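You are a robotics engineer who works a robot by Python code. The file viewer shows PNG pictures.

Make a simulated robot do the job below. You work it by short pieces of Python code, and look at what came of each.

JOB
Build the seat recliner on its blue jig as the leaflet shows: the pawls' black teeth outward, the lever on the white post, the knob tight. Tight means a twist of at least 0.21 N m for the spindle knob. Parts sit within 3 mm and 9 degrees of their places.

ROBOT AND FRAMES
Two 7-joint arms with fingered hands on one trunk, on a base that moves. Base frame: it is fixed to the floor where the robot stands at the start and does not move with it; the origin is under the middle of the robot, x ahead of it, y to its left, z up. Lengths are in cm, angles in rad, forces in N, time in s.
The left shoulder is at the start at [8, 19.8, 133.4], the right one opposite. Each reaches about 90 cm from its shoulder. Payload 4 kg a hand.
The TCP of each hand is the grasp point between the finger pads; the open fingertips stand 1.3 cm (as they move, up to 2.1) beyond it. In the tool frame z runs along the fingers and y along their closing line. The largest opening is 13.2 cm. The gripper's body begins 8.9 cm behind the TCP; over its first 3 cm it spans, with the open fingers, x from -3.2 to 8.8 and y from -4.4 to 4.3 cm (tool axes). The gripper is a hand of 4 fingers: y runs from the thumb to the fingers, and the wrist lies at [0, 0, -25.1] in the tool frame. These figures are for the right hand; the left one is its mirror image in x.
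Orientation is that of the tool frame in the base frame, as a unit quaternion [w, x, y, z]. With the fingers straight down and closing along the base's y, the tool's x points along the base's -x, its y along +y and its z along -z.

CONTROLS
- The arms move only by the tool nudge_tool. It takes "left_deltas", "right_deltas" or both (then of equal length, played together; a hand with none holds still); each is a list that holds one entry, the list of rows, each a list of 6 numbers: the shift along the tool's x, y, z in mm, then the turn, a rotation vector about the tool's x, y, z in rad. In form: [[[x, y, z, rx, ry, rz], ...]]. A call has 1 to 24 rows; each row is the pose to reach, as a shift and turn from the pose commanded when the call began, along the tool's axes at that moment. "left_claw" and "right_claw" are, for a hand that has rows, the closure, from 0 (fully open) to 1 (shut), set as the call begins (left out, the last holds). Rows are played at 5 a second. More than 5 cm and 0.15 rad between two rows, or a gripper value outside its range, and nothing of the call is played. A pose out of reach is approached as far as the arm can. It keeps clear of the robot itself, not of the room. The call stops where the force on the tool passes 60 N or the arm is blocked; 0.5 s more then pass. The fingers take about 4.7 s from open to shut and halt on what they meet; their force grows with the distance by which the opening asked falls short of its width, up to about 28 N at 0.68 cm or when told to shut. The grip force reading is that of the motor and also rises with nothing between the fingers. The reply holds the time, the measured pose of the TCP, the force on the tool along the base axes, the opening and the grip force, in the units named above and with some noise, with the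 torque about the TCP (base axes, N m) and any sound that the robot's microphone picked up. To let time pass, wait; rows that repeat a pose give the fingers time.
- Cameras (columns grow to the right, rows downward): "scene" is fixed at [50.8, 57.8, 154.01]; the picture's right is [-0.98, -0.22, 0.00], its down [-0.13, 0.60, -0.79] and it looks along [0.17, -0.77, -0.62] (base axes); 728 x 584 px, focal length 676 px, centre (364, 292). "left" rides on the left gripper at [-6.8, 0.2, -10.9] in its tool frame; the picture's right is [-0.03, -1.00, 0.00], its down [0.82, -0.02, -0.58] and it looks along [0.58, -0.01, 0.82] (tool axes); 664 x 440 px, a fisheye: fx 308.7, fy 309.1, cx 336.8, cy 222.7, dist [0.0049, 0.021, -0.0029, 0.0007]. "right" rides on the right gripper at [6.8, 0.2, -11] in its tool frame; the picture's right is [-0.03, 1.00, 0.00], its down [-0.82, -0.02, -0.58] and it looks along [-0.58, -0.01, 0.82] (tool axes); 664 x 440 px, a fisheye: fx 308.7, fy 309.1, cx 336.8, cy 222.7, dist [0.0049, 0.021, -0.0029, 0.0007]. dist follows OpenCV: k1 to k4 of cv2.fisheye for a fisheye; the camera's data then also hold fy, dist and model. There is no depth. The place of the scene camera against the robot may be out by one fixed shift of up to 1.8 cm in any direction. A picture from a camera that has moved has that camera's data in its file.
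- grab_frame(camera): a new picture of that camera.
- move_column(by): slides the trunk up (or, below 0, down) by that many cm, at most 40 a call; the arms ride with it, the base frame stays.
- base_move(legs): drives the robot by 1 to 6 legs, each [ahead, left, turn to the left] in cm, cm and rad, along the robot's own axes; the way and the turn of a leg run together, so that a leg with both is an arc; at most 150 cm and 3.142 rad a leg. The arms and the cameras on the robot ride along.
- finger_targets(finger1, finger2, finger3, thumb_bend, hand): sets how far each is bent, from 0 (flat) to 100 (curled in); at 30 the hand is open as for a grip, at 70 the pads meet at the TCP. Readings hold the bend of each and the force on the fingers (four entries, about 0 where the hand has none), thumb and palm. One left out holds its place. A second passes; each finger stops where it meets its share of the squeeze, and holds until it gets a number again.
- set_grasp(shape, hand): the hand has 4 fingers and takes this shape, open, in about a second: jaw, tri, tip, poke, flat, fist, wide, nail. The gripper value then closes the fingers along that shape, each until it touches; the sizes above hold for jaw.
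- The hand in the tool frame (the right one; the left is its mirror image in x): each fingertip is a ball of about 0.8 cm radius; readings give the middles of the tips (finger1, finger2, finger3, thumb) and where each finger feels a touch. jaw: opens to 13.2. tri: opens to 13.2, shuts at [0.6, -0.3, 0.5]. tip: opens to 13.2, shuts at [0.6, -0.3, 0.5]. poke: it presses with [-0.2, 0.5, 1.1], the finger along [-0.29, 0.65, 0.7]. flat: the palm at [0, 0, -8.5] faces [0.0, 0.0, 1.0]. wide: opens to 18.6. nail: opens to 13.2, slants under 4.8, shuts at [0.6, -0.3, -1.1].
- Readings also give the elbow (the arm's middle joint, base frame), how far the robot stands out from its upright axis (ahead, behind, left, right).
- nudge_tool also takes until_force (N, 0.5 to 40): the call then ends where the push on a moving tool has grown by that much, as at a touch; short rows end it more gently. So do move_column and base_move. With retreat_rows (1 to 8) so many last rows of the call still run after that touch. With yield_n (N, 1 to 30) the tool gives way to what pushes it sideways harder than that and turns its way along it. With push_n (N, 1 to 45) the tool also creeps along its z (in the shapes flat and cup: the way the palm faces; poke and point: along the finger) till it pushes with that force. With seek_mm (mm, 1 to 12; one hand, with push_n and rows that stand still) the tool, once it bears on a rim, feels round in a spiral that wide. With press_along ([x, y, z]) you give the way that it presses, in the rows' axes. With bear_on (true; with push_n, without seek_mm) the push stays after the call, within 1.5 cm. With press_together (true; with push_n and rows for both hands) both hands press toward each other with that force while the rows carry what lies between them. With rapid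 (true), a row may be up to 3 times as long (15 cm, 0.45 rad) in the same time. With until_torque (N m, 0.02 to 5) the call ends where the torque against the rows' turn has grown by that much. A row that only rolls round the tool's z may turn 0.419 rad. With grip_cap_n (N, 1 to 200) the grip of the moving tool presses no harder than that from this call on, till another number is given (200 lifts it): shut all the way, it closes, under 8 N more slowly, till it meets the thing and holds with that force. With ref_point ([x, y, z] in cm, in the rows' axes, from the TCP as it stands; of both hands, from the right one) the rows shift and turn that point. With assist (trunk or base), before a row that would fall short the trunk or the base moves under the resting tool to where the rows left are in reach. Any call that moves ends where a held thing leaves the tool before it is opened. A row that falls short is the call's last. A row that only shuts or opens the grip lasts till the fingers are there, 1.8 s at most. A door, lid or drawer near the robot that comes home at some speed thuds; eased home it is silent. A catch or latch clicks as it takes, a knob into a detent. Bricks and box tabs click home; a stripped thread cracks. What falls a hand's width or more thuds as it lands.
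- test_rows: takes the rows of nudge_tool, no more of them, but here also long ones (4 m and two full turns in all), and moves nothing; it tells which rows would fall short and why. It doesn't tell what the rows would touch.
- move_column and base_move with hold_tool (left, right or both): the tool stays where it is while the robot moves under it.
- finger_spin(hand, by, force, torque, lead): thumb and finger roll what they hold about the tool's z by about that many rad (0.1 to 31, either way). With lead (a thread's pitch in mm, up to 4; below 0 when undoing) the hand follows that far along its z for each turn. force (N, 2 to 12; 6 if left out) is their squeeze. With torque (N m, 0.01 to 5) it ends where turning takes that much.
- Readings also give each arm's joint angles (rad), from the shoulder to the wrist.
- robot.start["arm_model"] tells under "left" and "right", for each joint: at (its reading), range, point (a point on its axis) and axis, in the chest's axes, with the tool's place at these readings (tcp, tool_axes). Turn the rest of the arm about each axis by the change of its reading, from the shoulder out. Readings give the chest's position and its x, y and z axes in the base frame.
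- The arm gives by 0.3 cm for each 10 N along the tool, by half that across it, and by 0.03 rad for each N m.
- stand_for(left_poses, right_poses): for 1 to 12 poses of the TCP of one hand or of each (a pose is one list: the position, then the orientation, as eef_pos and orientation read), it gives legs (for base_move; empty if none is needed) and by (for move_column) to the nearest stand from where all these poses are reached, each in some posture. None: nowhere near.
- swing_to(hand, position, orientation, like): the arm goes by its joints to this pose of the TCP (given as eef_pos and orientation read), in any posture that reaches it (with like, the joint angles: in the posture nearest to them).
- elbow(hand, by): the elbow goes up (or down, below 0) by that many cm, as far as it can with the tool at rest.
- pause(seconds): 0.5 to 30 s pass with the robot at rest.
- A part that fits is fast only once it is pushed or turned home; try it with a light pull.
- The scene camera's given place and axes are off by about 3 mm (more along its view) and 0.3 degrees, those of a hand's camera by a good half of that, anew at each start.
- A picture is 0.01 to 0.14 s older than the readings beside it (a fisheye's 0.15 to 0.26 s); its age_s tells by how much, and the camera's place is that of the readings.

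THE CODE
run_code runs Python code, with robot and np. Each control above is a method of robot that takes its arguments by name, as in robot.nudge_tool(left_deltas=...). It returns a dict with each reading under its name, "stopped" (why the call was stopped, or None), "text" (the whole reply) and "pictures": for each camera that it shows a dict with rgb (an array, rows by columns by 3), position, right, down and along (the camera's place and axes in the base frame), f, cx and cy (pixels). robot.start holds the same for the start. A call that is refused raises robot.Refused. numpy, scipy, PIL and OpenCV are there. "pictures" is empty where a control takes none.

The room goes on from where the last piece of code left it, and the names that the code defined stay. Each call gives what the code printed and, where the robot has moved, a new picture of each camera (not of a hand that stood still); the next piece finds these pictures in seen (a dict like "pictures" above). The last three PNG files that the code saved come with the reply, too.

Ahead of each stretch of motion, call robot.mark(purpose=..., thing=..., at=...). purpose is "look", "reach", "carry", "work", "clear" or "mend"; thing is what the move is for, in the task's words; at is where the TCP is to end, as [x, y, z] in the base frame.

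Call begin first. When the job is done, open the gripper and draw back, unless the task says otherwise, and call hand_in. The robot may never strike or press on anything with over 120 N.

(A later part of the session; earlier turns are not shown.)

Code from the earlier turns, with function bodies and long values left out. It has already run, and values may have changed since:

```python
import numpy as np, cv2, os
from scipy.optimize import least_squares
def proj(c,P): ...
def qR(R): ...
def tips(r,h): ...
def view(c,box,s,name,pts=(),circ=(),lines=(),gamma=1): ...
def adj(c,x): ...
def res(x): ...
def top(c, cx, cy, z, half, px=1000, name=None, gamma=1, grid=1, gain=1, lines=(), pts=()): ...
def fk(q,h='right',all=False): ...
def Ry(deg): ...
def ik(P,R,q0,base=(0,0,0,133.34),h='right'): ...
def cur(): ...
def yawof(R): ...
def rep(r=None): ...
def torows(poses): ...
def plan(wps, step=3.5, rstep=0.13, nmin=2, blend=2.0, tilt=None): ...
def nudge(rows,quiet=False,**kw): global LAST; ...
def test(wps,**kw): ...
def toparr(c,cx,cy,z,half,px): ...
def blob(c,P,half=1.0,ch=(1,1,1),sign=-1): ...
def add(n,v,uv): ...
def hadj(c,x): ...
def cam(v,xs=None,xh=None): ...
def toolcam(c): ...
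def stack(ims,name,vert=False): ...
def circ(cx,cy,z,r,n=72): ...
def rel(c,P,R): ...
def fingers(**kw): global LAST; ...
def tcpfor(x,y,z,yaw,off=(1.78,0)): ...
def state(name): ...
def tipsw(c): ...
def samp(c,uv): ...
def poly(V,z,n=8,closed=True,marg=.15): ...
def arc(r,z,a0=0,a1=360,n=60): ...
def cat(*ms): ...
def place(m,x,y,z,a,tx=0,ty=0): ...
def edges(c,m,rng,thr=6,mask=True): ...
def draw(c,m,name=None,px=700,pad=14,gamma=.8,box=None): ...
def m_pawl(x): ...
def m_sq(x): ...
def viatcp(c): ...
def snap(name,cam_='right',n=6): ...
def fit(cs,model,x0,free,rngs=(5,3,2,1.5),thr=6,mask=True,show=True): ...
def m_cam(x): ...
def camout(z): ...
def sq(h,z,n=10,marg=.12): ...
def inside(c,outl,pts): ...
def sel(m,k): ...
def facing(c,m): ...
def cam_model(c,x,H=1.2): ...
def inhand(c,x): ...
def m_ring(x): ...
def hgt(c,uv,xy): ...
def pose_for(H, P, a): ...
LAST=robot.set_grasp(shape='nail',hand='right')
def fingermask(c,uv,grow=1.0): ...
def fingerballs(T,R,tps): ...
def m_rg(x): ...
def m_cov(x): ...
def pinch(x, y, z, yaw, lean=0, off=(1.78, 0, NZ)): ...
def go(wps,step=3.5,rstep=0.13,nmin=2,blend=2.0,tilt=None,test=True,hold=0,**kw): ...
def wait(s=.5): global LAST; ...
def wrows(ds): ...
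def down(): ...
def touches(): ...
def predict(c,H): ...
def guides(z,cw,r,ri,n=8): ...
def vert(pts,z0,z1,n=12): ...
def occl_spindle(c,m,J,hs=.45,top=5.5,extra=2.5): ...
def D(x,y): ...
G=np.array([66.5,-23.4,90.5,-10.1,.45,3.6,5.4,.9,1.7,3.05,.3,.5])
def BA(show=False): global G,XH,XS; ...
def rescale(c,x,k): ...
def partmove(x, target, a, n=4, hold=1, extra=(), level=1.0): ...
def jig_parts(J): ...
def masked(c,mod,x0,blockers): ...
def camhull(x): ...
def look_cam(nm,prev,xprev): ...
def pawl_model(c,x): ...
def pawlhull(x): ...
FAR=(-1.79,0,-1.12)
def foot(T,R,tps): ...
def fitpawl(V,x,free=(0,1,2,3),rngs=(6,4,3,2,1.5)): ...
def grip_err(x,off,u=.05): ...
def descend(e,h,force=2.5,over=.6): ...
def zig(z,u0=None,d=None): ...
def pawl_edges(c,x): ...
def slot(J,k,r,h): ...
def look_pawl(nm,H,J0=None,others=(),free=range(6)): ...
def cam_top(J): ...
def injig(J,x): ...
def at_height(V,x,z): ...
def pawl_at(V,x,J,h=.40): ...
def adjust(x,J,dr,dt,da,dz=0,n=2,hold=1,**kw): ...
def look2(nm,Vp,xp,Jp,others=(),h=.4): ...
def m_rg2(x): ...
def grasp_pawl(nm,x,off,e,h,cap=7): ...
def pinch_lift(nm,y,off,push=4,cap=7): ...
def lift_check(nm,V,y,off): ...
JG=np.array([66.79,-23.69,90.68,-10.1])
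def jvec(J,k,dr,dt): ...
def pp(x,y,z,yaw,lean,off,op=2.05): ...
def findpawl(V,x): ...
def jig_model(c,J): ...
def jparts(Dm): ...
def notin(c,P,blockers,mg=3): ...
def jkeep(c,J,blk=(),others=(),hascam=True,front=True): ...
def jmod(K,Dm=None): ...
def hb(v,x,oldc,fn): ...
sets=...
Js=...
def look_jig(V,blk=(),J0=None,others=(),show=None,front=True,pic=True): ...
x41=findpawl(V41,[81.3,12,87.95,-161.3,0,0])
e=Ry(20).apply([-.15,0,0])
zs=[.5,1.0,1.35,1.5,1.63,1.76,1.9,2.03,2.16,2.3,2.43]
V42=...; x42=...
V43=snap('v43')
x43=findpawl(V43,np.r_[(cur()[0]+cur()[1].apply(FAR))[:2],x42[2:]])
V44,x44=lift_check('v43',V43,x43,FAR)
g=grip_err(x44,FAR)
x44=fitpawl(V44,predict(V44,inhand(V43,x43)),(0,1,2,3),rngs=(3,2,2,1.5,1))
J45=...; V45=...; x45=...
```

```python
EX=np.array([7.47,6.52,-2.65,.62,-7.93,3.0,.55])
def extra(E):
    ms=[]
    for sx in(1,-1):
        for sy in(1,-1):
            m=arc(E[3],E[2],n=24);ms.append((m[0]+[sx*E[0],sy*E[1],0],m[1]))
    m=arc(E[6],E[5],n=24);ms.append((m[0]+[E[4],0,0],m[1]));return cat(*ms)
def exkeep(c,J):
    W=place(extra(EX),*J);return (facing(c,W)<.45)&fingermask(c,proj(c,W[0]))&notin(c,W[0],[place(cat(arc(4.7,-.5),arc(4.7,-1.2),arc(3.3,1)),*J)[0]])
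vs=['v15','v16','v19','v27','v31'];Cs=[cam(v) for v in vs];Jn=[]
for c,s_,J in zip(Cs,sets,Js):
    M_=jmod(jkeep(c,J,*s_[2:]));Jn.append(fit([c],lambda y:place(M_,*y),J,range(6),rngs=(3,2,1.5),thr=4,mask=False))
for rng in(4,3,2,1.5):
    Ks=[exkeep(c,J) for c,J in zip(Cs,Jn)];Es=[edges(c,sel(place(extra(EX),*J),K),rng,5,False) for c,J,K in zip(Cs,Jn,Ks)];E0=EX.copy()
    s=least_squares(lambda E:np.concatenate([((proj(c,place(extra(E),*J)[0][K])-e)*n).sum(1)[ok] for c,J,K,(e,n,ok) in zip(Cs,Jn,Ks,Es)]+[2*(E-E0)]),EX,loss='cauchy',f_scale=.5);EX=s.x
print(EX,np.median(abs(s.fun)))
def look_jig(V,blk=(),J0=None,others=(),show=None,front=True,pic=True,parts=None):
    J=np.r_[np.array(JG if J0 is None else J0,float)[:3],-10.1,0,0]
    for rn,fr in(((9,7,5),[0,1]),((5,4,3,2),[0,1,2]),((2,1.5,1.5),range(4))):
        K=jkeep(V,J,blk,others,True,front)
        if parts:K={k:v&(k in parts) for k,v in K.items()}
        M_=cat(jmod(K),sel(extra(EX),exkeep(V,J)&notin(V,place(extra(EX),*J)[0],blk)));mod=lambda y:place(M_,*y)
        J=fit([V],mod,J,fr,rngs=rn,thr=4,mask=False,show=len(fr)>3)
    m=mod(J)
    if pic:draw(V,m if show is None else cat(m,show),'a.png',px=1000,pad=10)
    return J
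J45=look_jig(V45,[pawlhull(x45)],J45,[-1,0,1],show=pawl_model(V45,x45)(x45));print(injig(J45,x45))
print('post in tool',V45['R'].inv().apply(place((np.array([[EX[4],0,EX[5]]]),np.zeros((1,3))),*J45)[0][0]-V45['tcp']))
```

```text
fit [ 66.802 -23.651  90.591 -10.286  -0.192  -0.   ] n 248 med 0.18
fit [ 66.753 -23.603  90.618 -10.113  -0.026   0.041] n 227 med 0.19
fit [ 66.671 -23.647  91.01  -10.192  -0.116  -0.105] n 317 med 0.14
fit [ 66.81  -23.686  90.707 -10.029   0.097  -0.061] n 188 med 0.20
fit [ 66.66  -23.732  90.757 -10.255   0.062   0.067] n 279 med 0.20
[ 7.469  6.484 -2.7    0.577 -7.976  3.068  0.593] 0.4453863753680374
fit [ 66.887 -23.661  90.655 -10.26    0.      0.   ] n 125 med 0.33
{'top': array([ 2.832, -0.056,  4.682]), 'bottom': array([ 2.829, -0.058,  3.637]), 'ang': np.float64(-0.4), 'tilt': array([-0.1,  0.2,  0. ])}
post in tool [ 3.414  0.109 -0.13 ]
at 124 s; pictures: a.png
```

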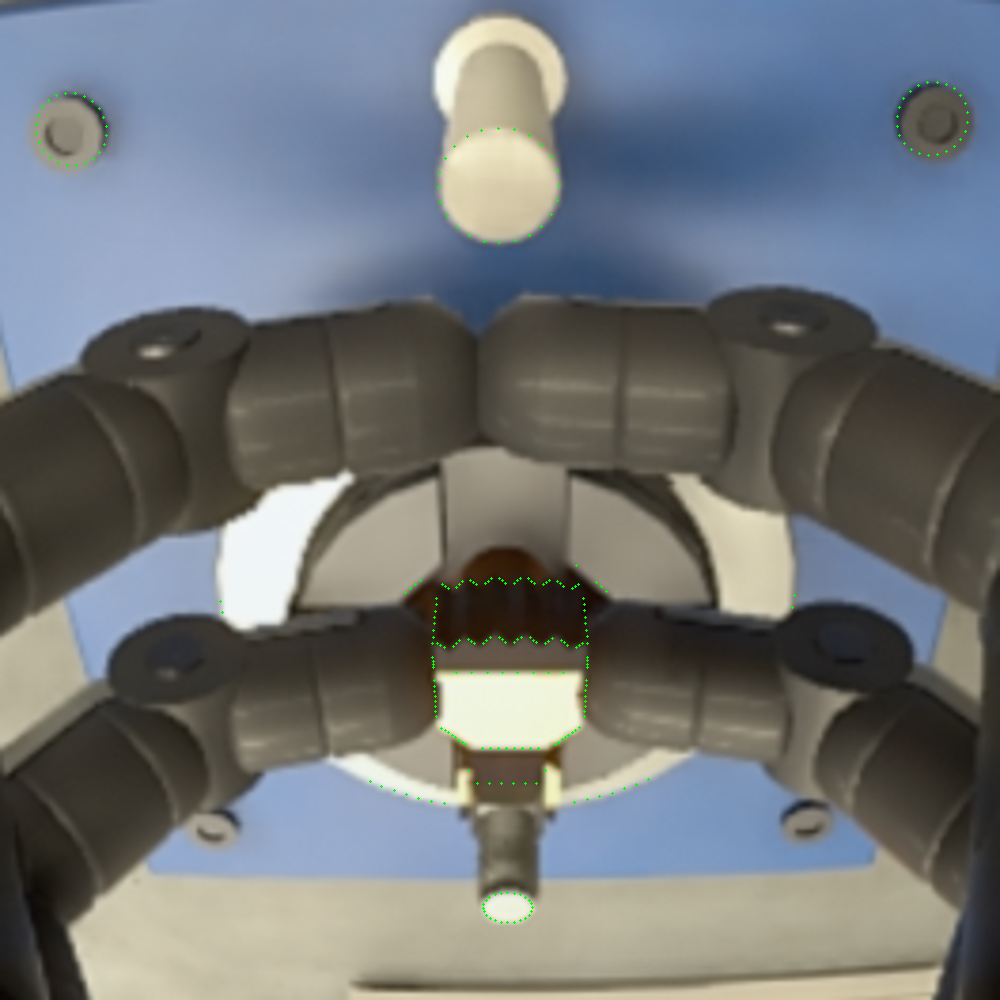

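```python
descend(jvec(JG,2,-.2,.055),3.1)
V46=snap('v46');x46=predict(V46,inhand(V45,x45));J46=look_jig(V46,[pawlhull(x46)],J45,[-1,0,1]);x46=pawl_at(V46,x46,J46)
def zoom(V,x,J):
    uv=proj(V,x[:3]).astype(int)
    draw(V,cat(pawl_model(V,x)(x),place(guides(G[10],G[7],3.4,G[8],20),*J)),'b.png',px=900,box=(uv[0]-43,uv[1]-45,uv[0]+43,uv[1]+35),gamma=.55)
zoom(V46,x46,J46)
```

```text
t 128.4 stop: stopped in row 12 (right hand): the force on the tool changed by as much as was asked; the commanded pose now lies on the row's line, as far along as the tool got | pos [62.72, -23.09, 90.69] yaw -9.3 z [ 0.002 -0.002 -1.   ] F [-0.3, -0.4, 1.1] M [0.02, -0.01, -0.01] w 0.61 g 2.9
   tips [[1.93, 0.59, -1.24], [-1.81, 1.5, -1.21], [-1.82, -1.44, -1.13], [1.76, -0.8, -1.15]] ff [0.0, 2.6, 1.9, 0.0, 0.0, 0.0] q [0.979, -0.398, 0.918, 1.401, 2.175, 2.475, 0.278]
   >> right_touch: [-, [-1.71, 1.03, -0.95], [-1.84, -0.81, -1.11], -]
   >> right joints allow a turn about the tool's z of: [2.967, -3.491]
   >> stopped in row 12 (right hand): the force on the tool changed by as much as was asked; the commanded pose now lies on the row's line, as far along as the tool got
fit [ 66.968 -23.653  90.757 -10.325   0.      0.   ] n 175 med 0.36
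fit [ 64.641 -23.344  92.202 169.363   0.      0.   ] n 104 med 0.25
{'top': array([2.345, 0.113, 1.445]), 'bottom': array([2.345, 0.113, 0.4  ]), 'ang': np.float64(-0.3), 'tilt': array([0., 0., 0.])} [-1.94   0.057 -1.508]
at 129 s; pictures: scene, right, a.png, b.png
```

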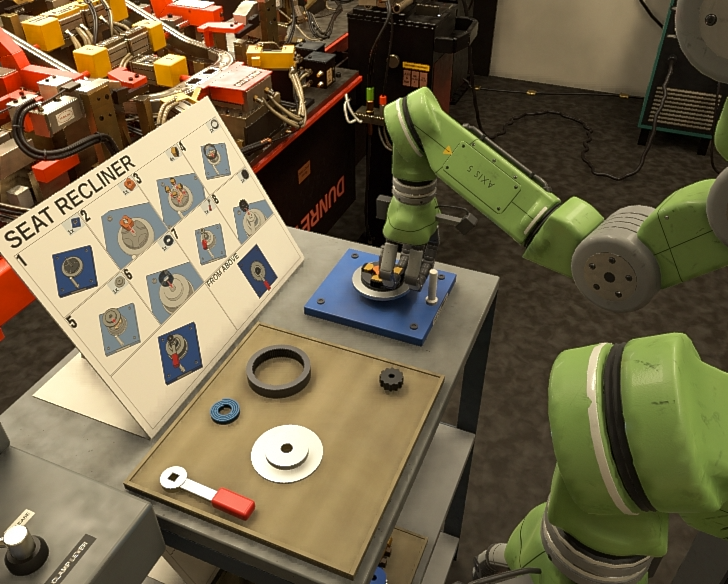

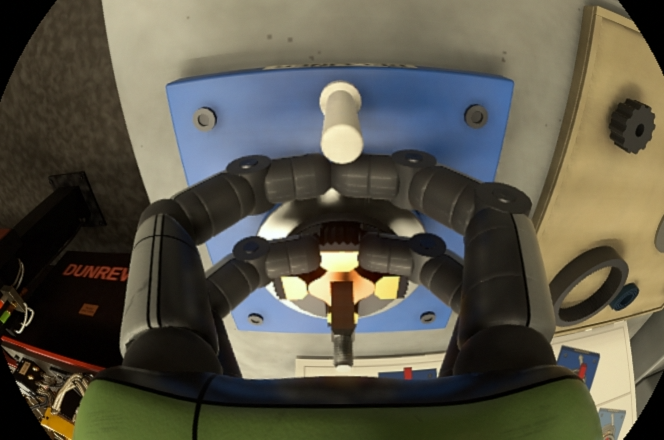

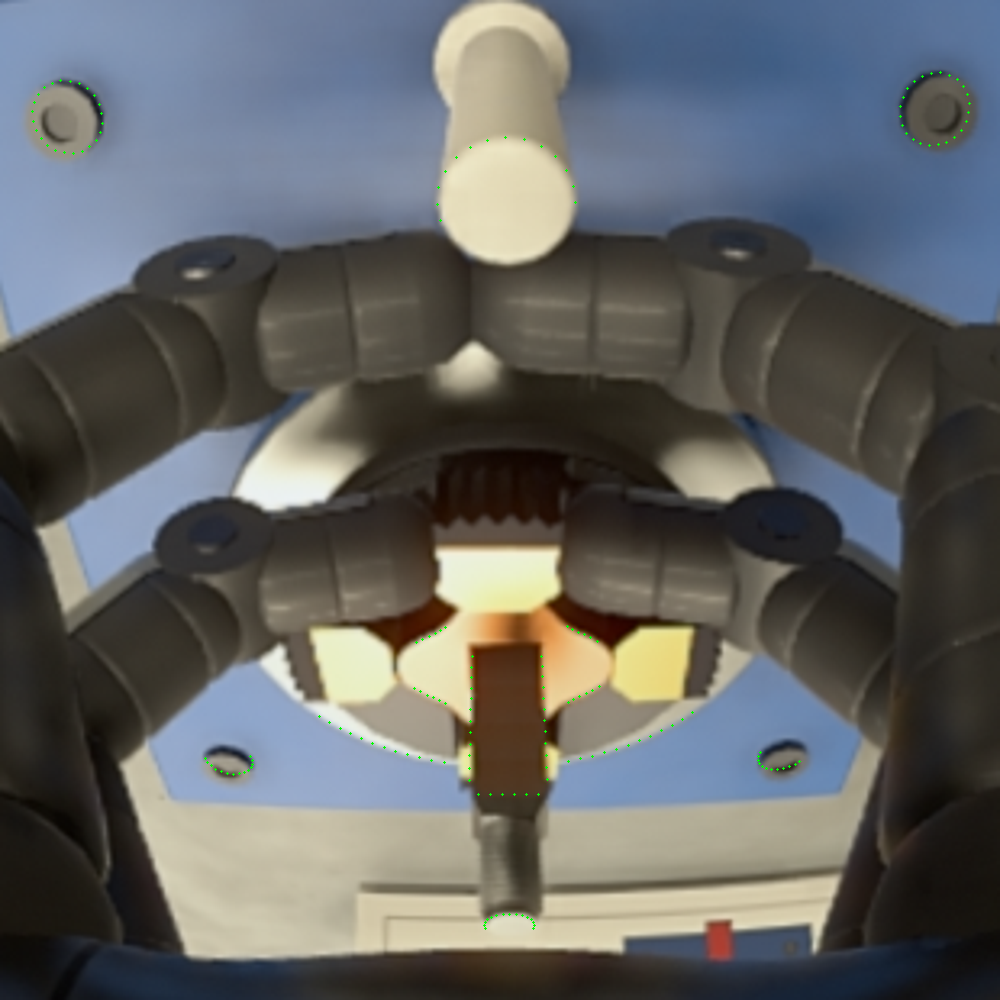

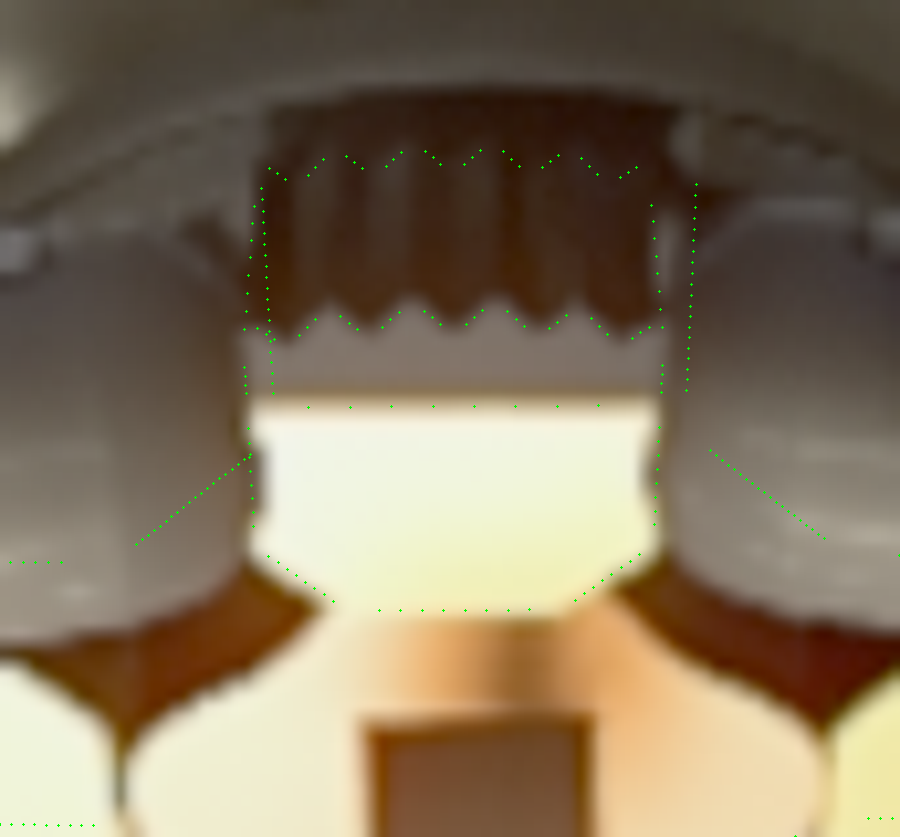

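```python
adjust(x46,J46,.04,-.12,0,dz=.04,n=1,hold=2)
V47=snap('v47');x47=predict(V47,inhand(V46,x46));J47=look_jig(V47,[pawlhull(x47)],J46,[-1,0,1],pic=False);x47=pawl_at(V47,x47,J47);zoom(V47,x47,J47)
if abs(injig(J47,x47)['bottom'][1])<.05:
    robot.mark(purpose='clear',thing='pawl',at=[62.7,-23,94.2])
    nudge(wrows([(0,0,z) for z in(0,0,0,.3,1.2,2.4,3.3,3.6,3.6)]),right_claw=0.80)
    V48=snap('v48');J48=look_jig(V48,[],J47,[-1,0,1,2]);S48=snap('s48','scene');view(S48,(345,235,420,305),12,'c.png',gamma=.6)
```

```text
t 131.5 stop: None | pos [62.66, -22.94, 90.47] yaw -9.3 z [ 0.002 -0.002 -1.   ] F [0.0, 0.5, 0.2] M [-0.01, -0.01, -0.04] w 0.61 g 3.1
   tips [[1.93, 0.59, -1.24], [-1.81, 1.5, -1.21], [-1.82, -1.44, -1.13], [1.76, -0.8, -1.15]] ff [0.0, 1.9, 1.8, 0.0, 0.0, 0.0] q [0.974, -0.403, 0.92, 1.403, 2.173, 2.478, 0.279]
   >> left_mean force: [-0.22, -0.38, -0.19]
   >> right_mean force: [-0.23, 0.09, -0.36]
   >> right_touch: [-, [-1.78, 0.93, -1.07], [-1.95, -0.86, -1.23], -]
   >> right joints allow a turn about the tool's z of: [2.967, -3.491]
fit [ 66.924 -23.659  90.52  -10.24    0.      0.   ] n 178 med 0.35
fit [ 64.577 -23.177  91.965 170.091   0.      0.   ] n 98 med 0.25
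{'top': array([ 2.395, -0.057,  1.445]), 'bottom': array([ 2.395, -0.057,  0.4  ]), 'ang': np.float64(0.3), 'tilt': array([0., 0., 0.])} [-1.933  0.073 -1.491]
at 132 s; pictures: scene, b.png
```

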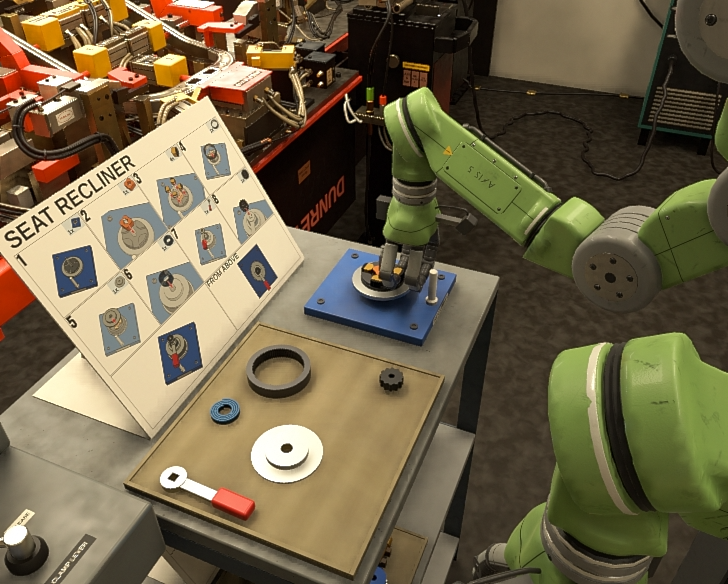

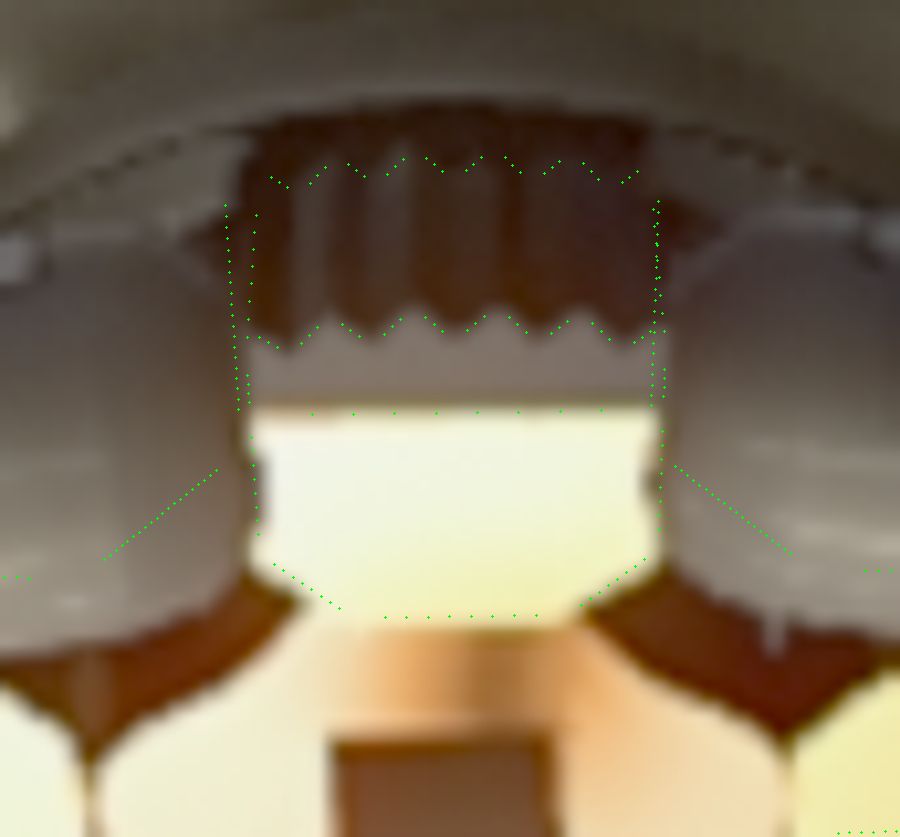

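```python
d=jvec(JG,2,0,.045)
nudge(wrows([d+[0,0,-.03]]))
robot.mark(purpose='clear',thing='pawl',at=[62.7,-23,97.2])
nudge(wrows([(0,0,z) for z in(0,0,0,.3,1.2,2.8,4.6,6,6.6,6.6,6.6)]),right_claw=0.72)
V48=snap('v48');J48=look_jig(V48,[],J47,[-1,0,1,2]);S48=snap('s48','scene');view(S48,(345,235,420,305),12,'c.png',gamma=.6)
```

```text
t 134.2 stop: None | pos [62.66, -22.95, 90.46] yaw -9.3 z [ 0.002 -0.002 -1.   ] F [0.5, -0.3, -0.3] M [0.01, 0.05, -0.01] w 0.61 g 3.1
   tips [[1.93, 0.59, -1.24], [-1.81, 1.5, -1.21], [-1.82, -1.44, -1.13], [1.76, -0.8, -1.15]] ff [0.0, 1.9, 1.8, 0.1, 0.1, 0.1] q [0.974, -0.403, 0.92, 1.403, 2.173, 2.478, 0.279]
   >> right_touch: [-, [-1.79, 0.88, -1.12], [-1.9, -0.82, -1.14], -]
   >> right joints allow a turn about the tool's z of: [2.967, -3.491]
t 137.4 stop: None | pos [62.57, -22.85, 97.17] yaw -9.3 z [ 0.002 -0.002 -1.   ] F [0.5, 0.4, 0.2] M [0.0, 0.03, 0.01] w 3.74 g 0.0
   tips [[1.73, 2.57, -0.99], [-1.82, 2.7, -0.91], [-1.83, -2.68, -0.98], [1.79, -2.7, -0.95]] ff [0.1, 0.0, 0.0, 0.0, 0.0, 0.0] q [0.976, -0.503, 1.234, 1.295, 1.965, 2.73, 0.07]
   >> left_mean force: [0.42, 0.35, 0.24]
   >> right_mean force: [0.19, 0.06, 0.04]
   >> right joints allow a turn about the tool's z of: [2.967, -3.316]
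fit [ 66.835 -23.531  90.673 -10.436   0.      0.   ] n 248 med 0.29
at 137 s; pictures: scene, right, a.png, c.png
```

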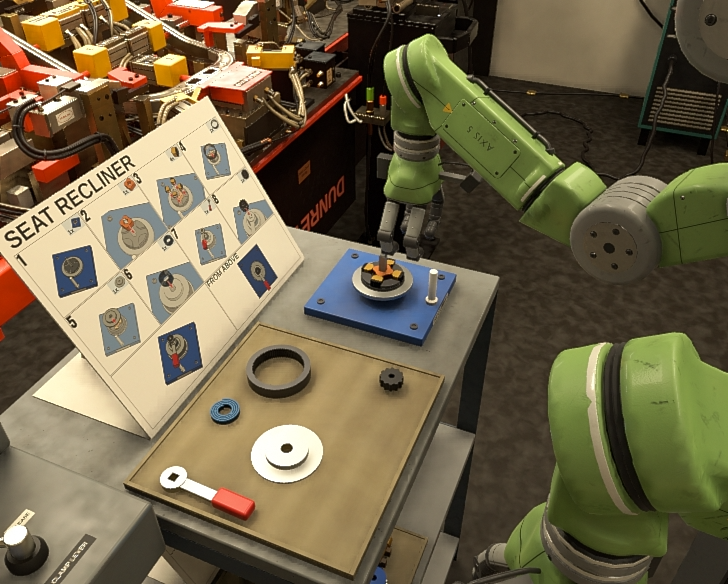

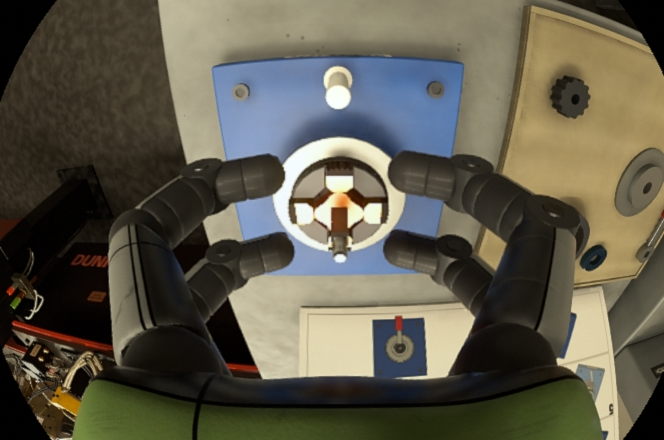

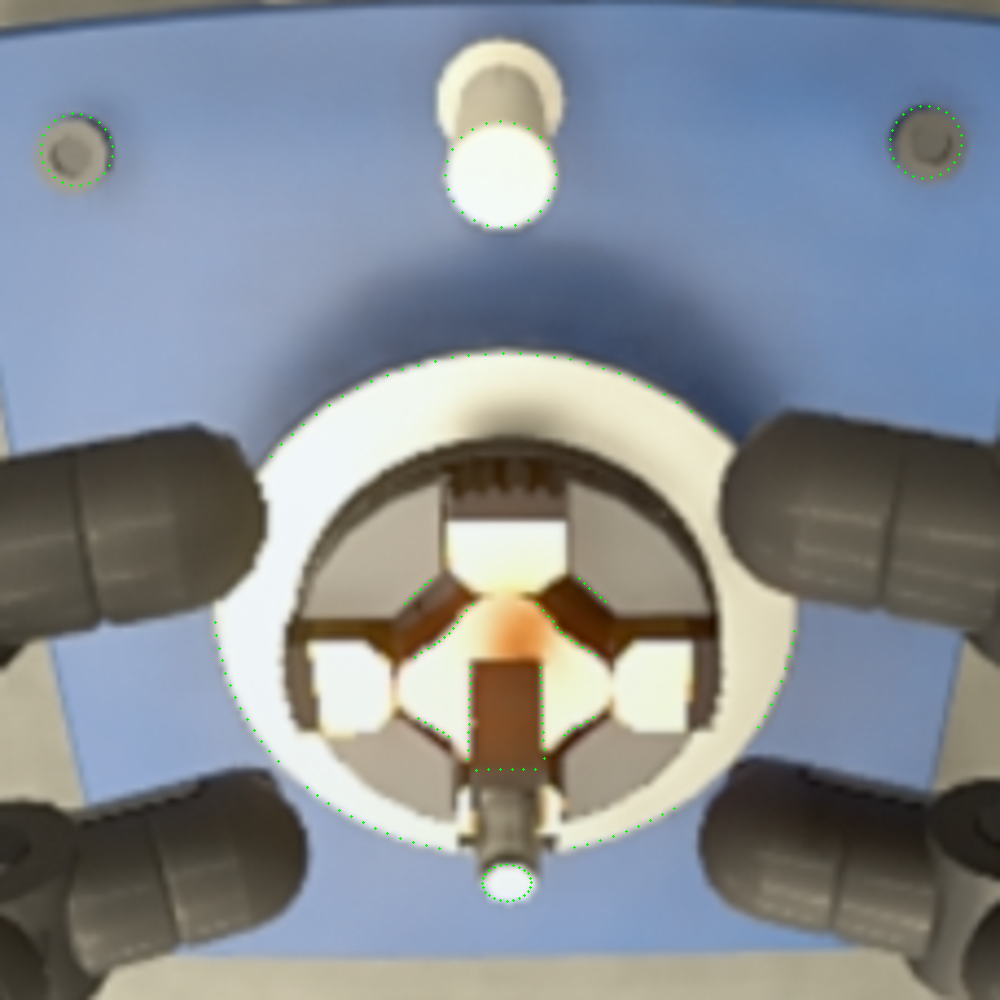

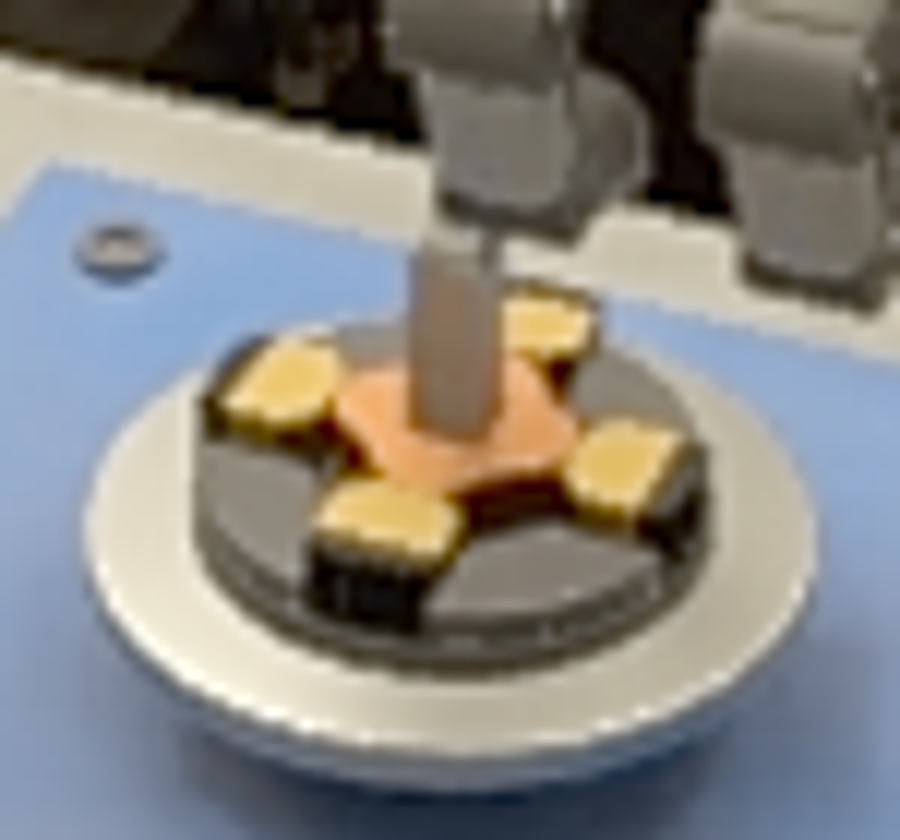

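```python
for k in(-1,1,2):
    y=np.r_[slot(J48,k,2.43,0)[0],J48[3]+90*k,0,0];print(k,injig(J48,fit([V48],pawl_model(V48,y),y,[0,1,3],rngs=(2,1.5),show=False)))
robot.mark(purpose='reach',thing='toothed ring',at=[77,-3.2,88.5])
LAST=robot.set_grasp(shape='jaw',hand='right')
P0,_=cur()
go([[P0[0]+.3,P0[1]+2,99,-9.3],[70,-9,98,-9.3],[77,-3.2,92,-9.3],[77,-3.2,90.6,-9.3]],blend=3,step=3,hold=2,right_claw=0.24)
V49=snap('v49')
RING=np.array([4.32,3.52,1.7])
def ring_model(c,x,blk=()):
    pl=lambda m:place(m,*x[:6]);ms=lambda d:[arc(d[0],0,n=120),arc(d[1],0,n=90),arc(d[0],-d[2],n=120),arc(d[1],-d[2],n=90)]
    m=ms(RING);K=[np.ones(120,bool),np.ones(90,bool),inside(c,pl(m[0])[0],pl(m[2])[0])<-4,inside(c,pl(m[1])[0],pl(m[3])[0])>4]
    K=[k&notin(c,pl(a)[0],blk) for k,a in zip(K,m)]
    return lambda y:place(cat(*[sel(a,k) for a,k in zip(ms(y[6:9] if len(y)>6 else RING),K)]),*y[:6])
x=np.r_[77,-3.2,88.62,0,0,0,RING];x=fit([V49],ring_model(V49,x),x,[0,1],rngs=(9,6,4));x49=fit([V49],ring_model(V49,x),x,[0,1,6,7,8],rngs=(4,3,2))
print(inhand(V49,x49)[0]);draw(V49,ring_model(V49,x49)(x49),'a.png',px=900)
```

```text
-1 {'top': array([2.477, 0.002, 1.045]), 'bottom': array([2.477, 0.002, 0.   ]), 'ang': np.float64(0.6), 'tilt': array([0., 0., 0.])}
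1 {'top': array([ 2.392, -0.026,  1.045]), 'bottom': array([ 2.392, -0.026,  0.   ]), 'ang': np.float64(3.0), 'tilt': array([0., 0., 0.])}
2 {'top': array([ 2.386, -0.029,  1.045]), 'bottom': array([ 2.386, -0.029,  0.   ]), 'ang': np.float64(-0.3), 'tilt': array([0., 0., 0.])}
t 141.3 stop: None | pos [77.02, -3.35, 90.51] yaw -9.3 z [-0.    -0.002 -1.   ] F [0.6, 0.7, -0.5] M [0.03, 0.0, 0.01] w 10.03 g 0.1
   tips [[1.8, 5.76, 0.44], [-1.79, 5.79, 0.49], [-1.89, -5.82, 0.65], [1.85, -5.73, 0.51]] ff [0.1, 0.1, 0.0, 0.0, 0.0, 0.0] q [0.415, 0.147, 0.487, 1.274, 2.189, 2.454, 0.857]
   >> left_mean force: [-0.04, 0.09, 0.27]
   >> right_mean force: [0.38, -0.03, -0.14]
   >> right joints allow a turn about the tool's z of: [2.094, -4.189]
fit [76.977 -3.154 88.62   0.     0.     0.     4.32   3.52   1.7  ] n 282 med 0.50
fit [76.99  -3.155 88.62   0.     0.     0.     4.351  3.532  1.661] n 281 med 0.18
[0.062 0.191 1.89 ]
at 141 s; pictures: scene, right, a.png
```

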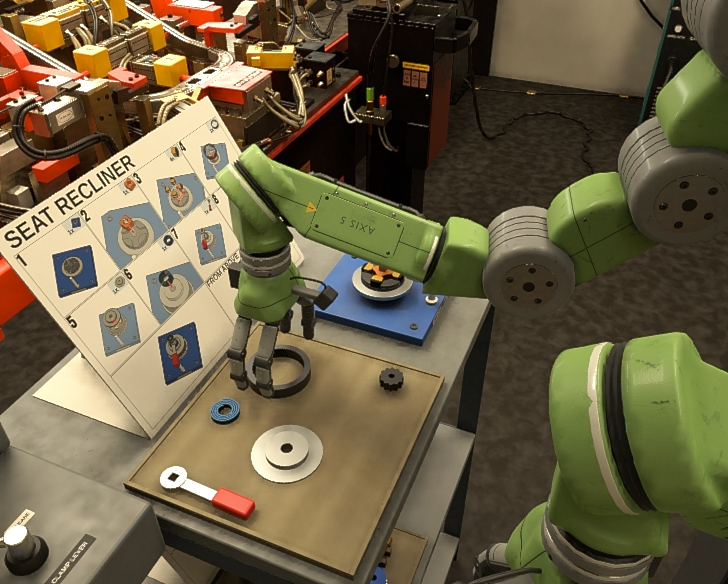

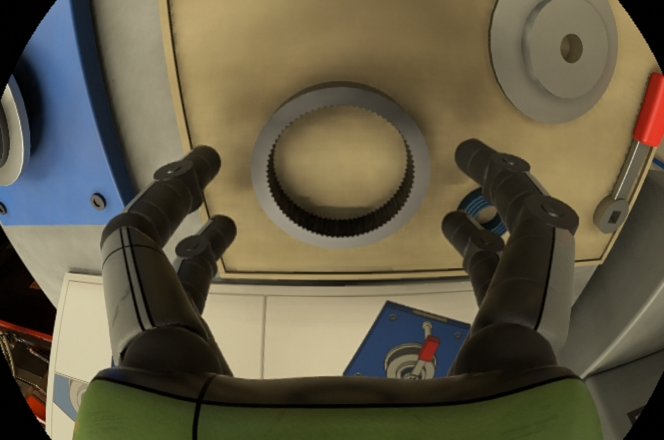

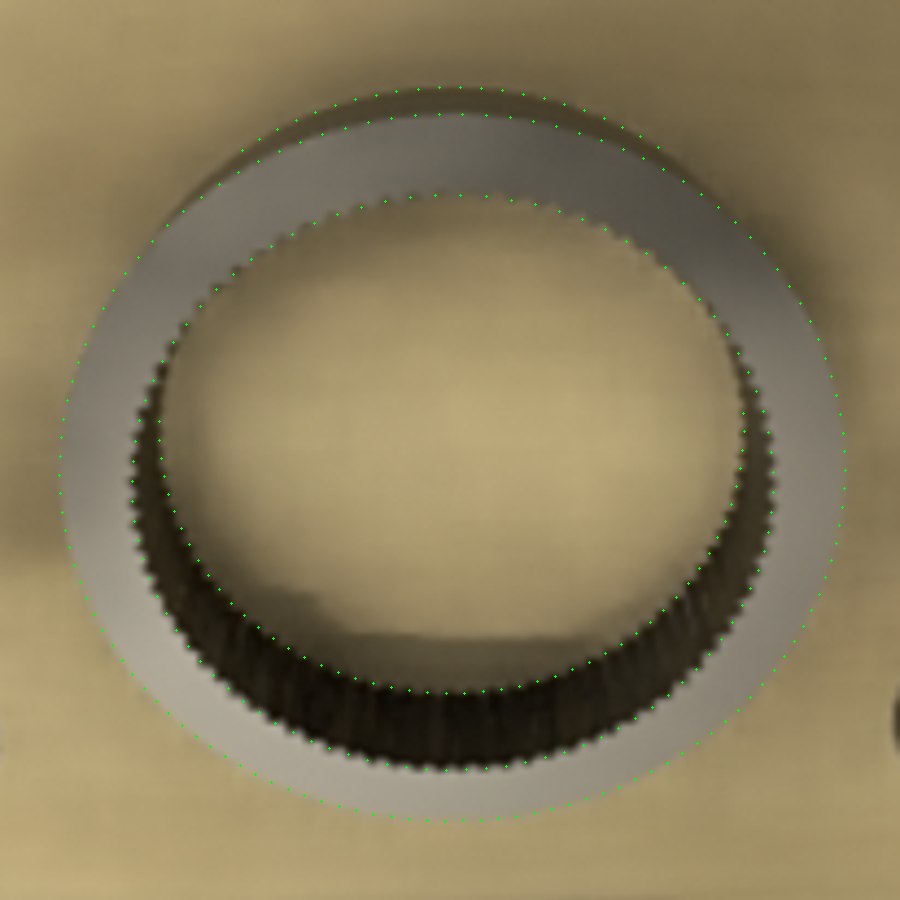

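```python
RING=x49[6:9].copy()
nudge([[.6*f,1.9*f,19.3*f,0,0,0] for f in(.3,.7,.93,1)])
nudge([[0]*6]*3,right_claw=0.5,grip_cap_n=16)
V50=snap('v50');x=x49[:6].copy();x50=fit([V50],ring_model(V50,x),x,[0,1,2,4,5],rngs=(6,4,3,2));print(inhand(V50,x50)[0])
if min(np.array(LAST['right_finger forces'])[[0,1,2,4]])>.8:
    robot.mark(purpose='carry',thing='toothed ring',at=[66.8,-23.6,91.8])
    nudge(wrows([(0,0,z) for z in(.4,1.1,1.9,2.4,2.4)]))
    V51=snap('v51');x=predict(V51,inhand(V50,x50));x51=fit([V51],ring_model(V51,x),x,[0,1,2,4,5],rngs=(4,3,2));print(inhand(V51,x51)[0]);draw(V51,ring_model(V51,x51)(x51),'a.png',px=900)
```

```text
t 142.4 stop: None | pos [77.03, -3.04, 88.58] yaw -9.3 z [-0.    -0.002 -1.   ] F [-0.4, 0.4, -0.3] M [0.01, -0.03, -0.03] w 10.03 g 0.2
   tips [[1.8, 5.76, 0.44], [-1.79, 5.79, 0.49], [-1.89, -5.82, 0.65], [1.85, -5.73, 0.51]] ff [0.0, 0.1, 0.0, 0.0, 0.0, 0.0] q [0.408, 0.162, 0.428, 1.274, 2.251, 2.368, 0.925]
   >> right joints allow a turn about the tool's z of: [2.094, -4.189]
t 145.0 stop: None | pos [77.03, -3.0, 88.57] yaw -9.3 z [-0.    -0.002 -1.   ] F [1.3, -0.1, 0.4] M [0.0, 0.01, 0.0] w 7.28 g 15.9
   tips [[1.86, 4.11, 0.5], [-1.78, 3.99, 0.54], [-1.77, -4.61, 0.45], [1.88, -4.64, 0.51]] ff [13.6, 13.1, 15.7, 0.0, 10.4, 0.0] q [0.408, 0.161, 0.428, 1.276, 2.251, 2.368, 0.925]
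   >> left_mean force: [0.0, 0.1, 0.09]
   >> right_mean force: [0.06, 0.19, 0.04]
   >> right_touch: [[1.68, 3.73, 0.51], [-1.63, 3.59, 0.52], [-1.75, -4.13, 0.49], [1.72, -4.21, 0.45]]
   >> right joints allow a turn about the tool's z of: [2.094, -4.189]
fit [76.926 -3.212 88.648  0.     0.034 -0.033] n 235 med 0.23
[ 0.069 -0.226 -0.077]
t 146.4 stop: None | pos [77.16, -2.86, 91.11] yaw -9.3 z [ 0.002 -0.002 -1.   ] F [0.2, -0.3, -2.8] M [0.01, 0.0, 0.02] w 7.28 g 15.7
   tips [[1.86, 4.11, 0.5], [-1.78, 3.99, 0.54], [-1.77, -4.61, 0.45], [1.88, -4.64, 0.51]] ff [13.7, 13.0, 15.6, 0.0, 10.4, 0.0] q [0.408, 0.143, 0.506, 1.274, 2.168, 2.484, 0.841]
   >> right_touch: [[1.68, 3.62, 0.5], [-1.59, 3.59, 0.48], [-1.71, -4.15, 0.48], [1.7, -4.19, 0.57]]
   >> right joints allow a turn about the tool's z of: [2.269, -4.014]
fit [77.06  -3.07  91.185  0.    -0.022 -0.173] n 234 med 0.27
[ 0.065 -0.223 -0.075]
at 146 s; pictures: scene, right, a.png
```

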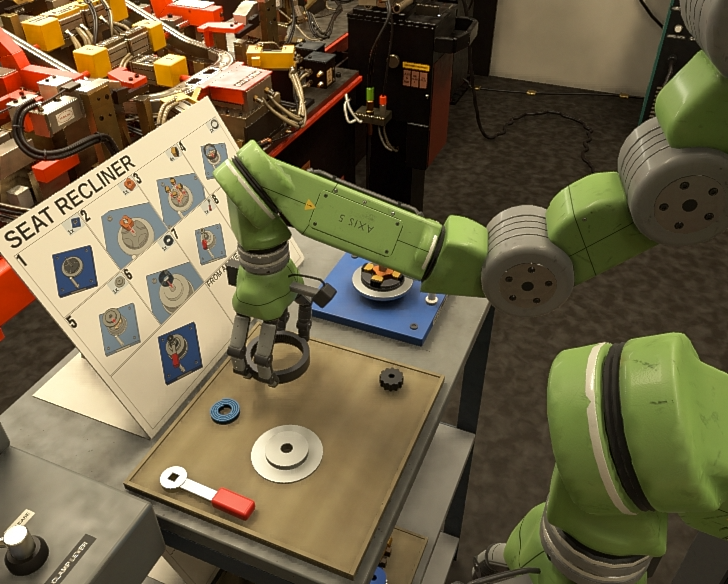

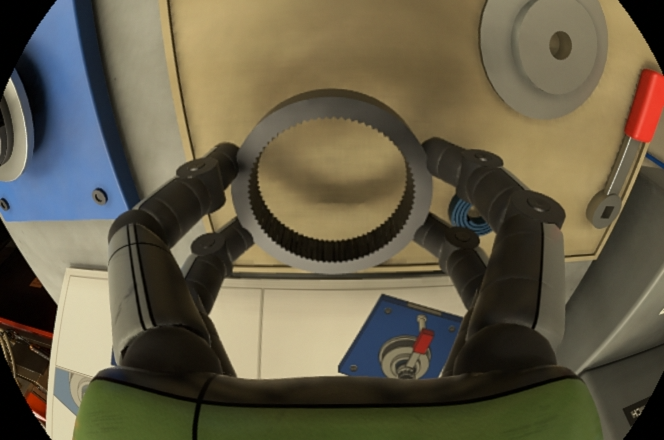

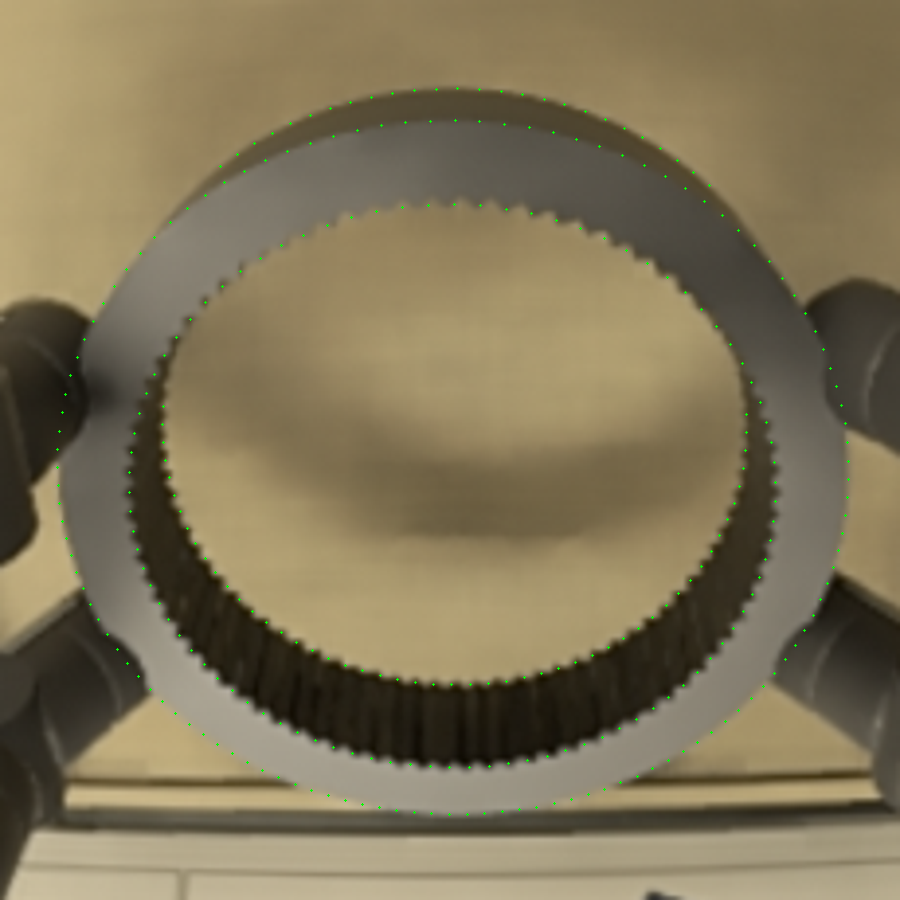

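```python
JG=np.array([66.88,-23.63,90.66,-10.15]);H=inhand(V51,x51)
w1,tl=pose_for(H,JG[:3]+[0,0,8.3],0);w2,_=pose_for(H,JG[:3]+[0,0,1.7+RING[2]],0)
go([[75.5,-7,97.5,-9.3],[71,-15,99.2,-9.3],w1,w2],tilt=tl,blend=1.6,step=2.6,hold=3)
def ringmask(c,x,P):
    pl=lambda m:place(m,*x[:6])[0]
    out=notin(c,P,[pl(cat(arc(RING[0],0),arc(RING[0],-RING[2])))])
    ins=(inside(c,pl(arc(RING[1]-.07,0)),P)>3)&(inside(c,pl(arc(RING[1]-.07,-RING[2])),P)>3)
    return out|ins
def look_ring(nm,H,J0):
    V=snap(nm);x=predict(V,H);x=fit([V],ring_model(V,x),x,[0,1,2,4,5],rngs=(2,1.5));print('inhand',inhand(V,x)[0])
    J=np.r_[J0[:3],-10.15,0,0]
    for rn,fr in(((9,7,5),[0,1]),((5,4,3,2),[0,1,2]),((2,1.5,1.5),range(4))):
        K=jkeep(V,J,[],[-1,0,1,2]);M1=jmod({k:v&(k in('fl','gd','cm')) for k,v in K.items()});M1=cat(M1,sel(extra(EX),exkeep(V,J)))
        M1=sel(M1,ringmask(V,x,place(M1,*J)[0]));M_=cat(M1,jmod({k:v&(k in('sh','ve','tp')) for k,v in K.items()}));mod=lambda y:place(M_,*y)
        J=fit([V],mod,J,fr,rngs=rn,thr=4,mask=False,show=len(fr)>3)
    draw(V,cat(mod(J),ring_model(V,x)(x)),'a.png',px=1100,pad=8);print('ring - jig',x[:3]-J[:3]-[0,0,RING[2]]);return V,x,J
V52,x52,J52=look_ring('v52',H,JG)
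```

```text
t 149.8 stop: None | pos [66.88, -23.57, 93.97] yaw -9.3 z [-0.004  0.    -1.   ] F [-0.3, 0.2, -1.6] M [0.06, 0.01, -0.02] w 7.28 g 15.8
   tips [[1.86, 4.11, 0.5], [-1.78, 3.99, 0.54], [-1.77, -4.61, 0.45], [1.88, -4.64, 0.51]] ff [13.8, 12.9, 15.7, 0.0, 10.3, 0.0] q [0.939, -0.232, 0.922, 1.302, 2.037, 2.644, 0.18]
   >> left_mean force: [0.06, 0.19, -0.06]
   >> right_mean force: [0.19, 0.13, -2.36]
   >> right_touch: [[1.65, 3.65, 0.55], [-1.56, 3.67, 0.43], [-1.74, -4.09, 0.46], [1.73, -4.21, 0.49]]
   >> right joints allow a turn about the tool's z of: [2.967, -3.491]
fit [ 66.783 -23.778  94.042  -0.     -0.01    0.191] n 239 med 0.24
inhand [ 0.063 -0.221 -0.071]
fit [ 66.959 -23.564  90.744 -10.287   0.      0.   ] n 243 med 0.29
ring - jig [-0.176 -0.214  1.637]
at 150 s; pictures: scene, right, a.png
```

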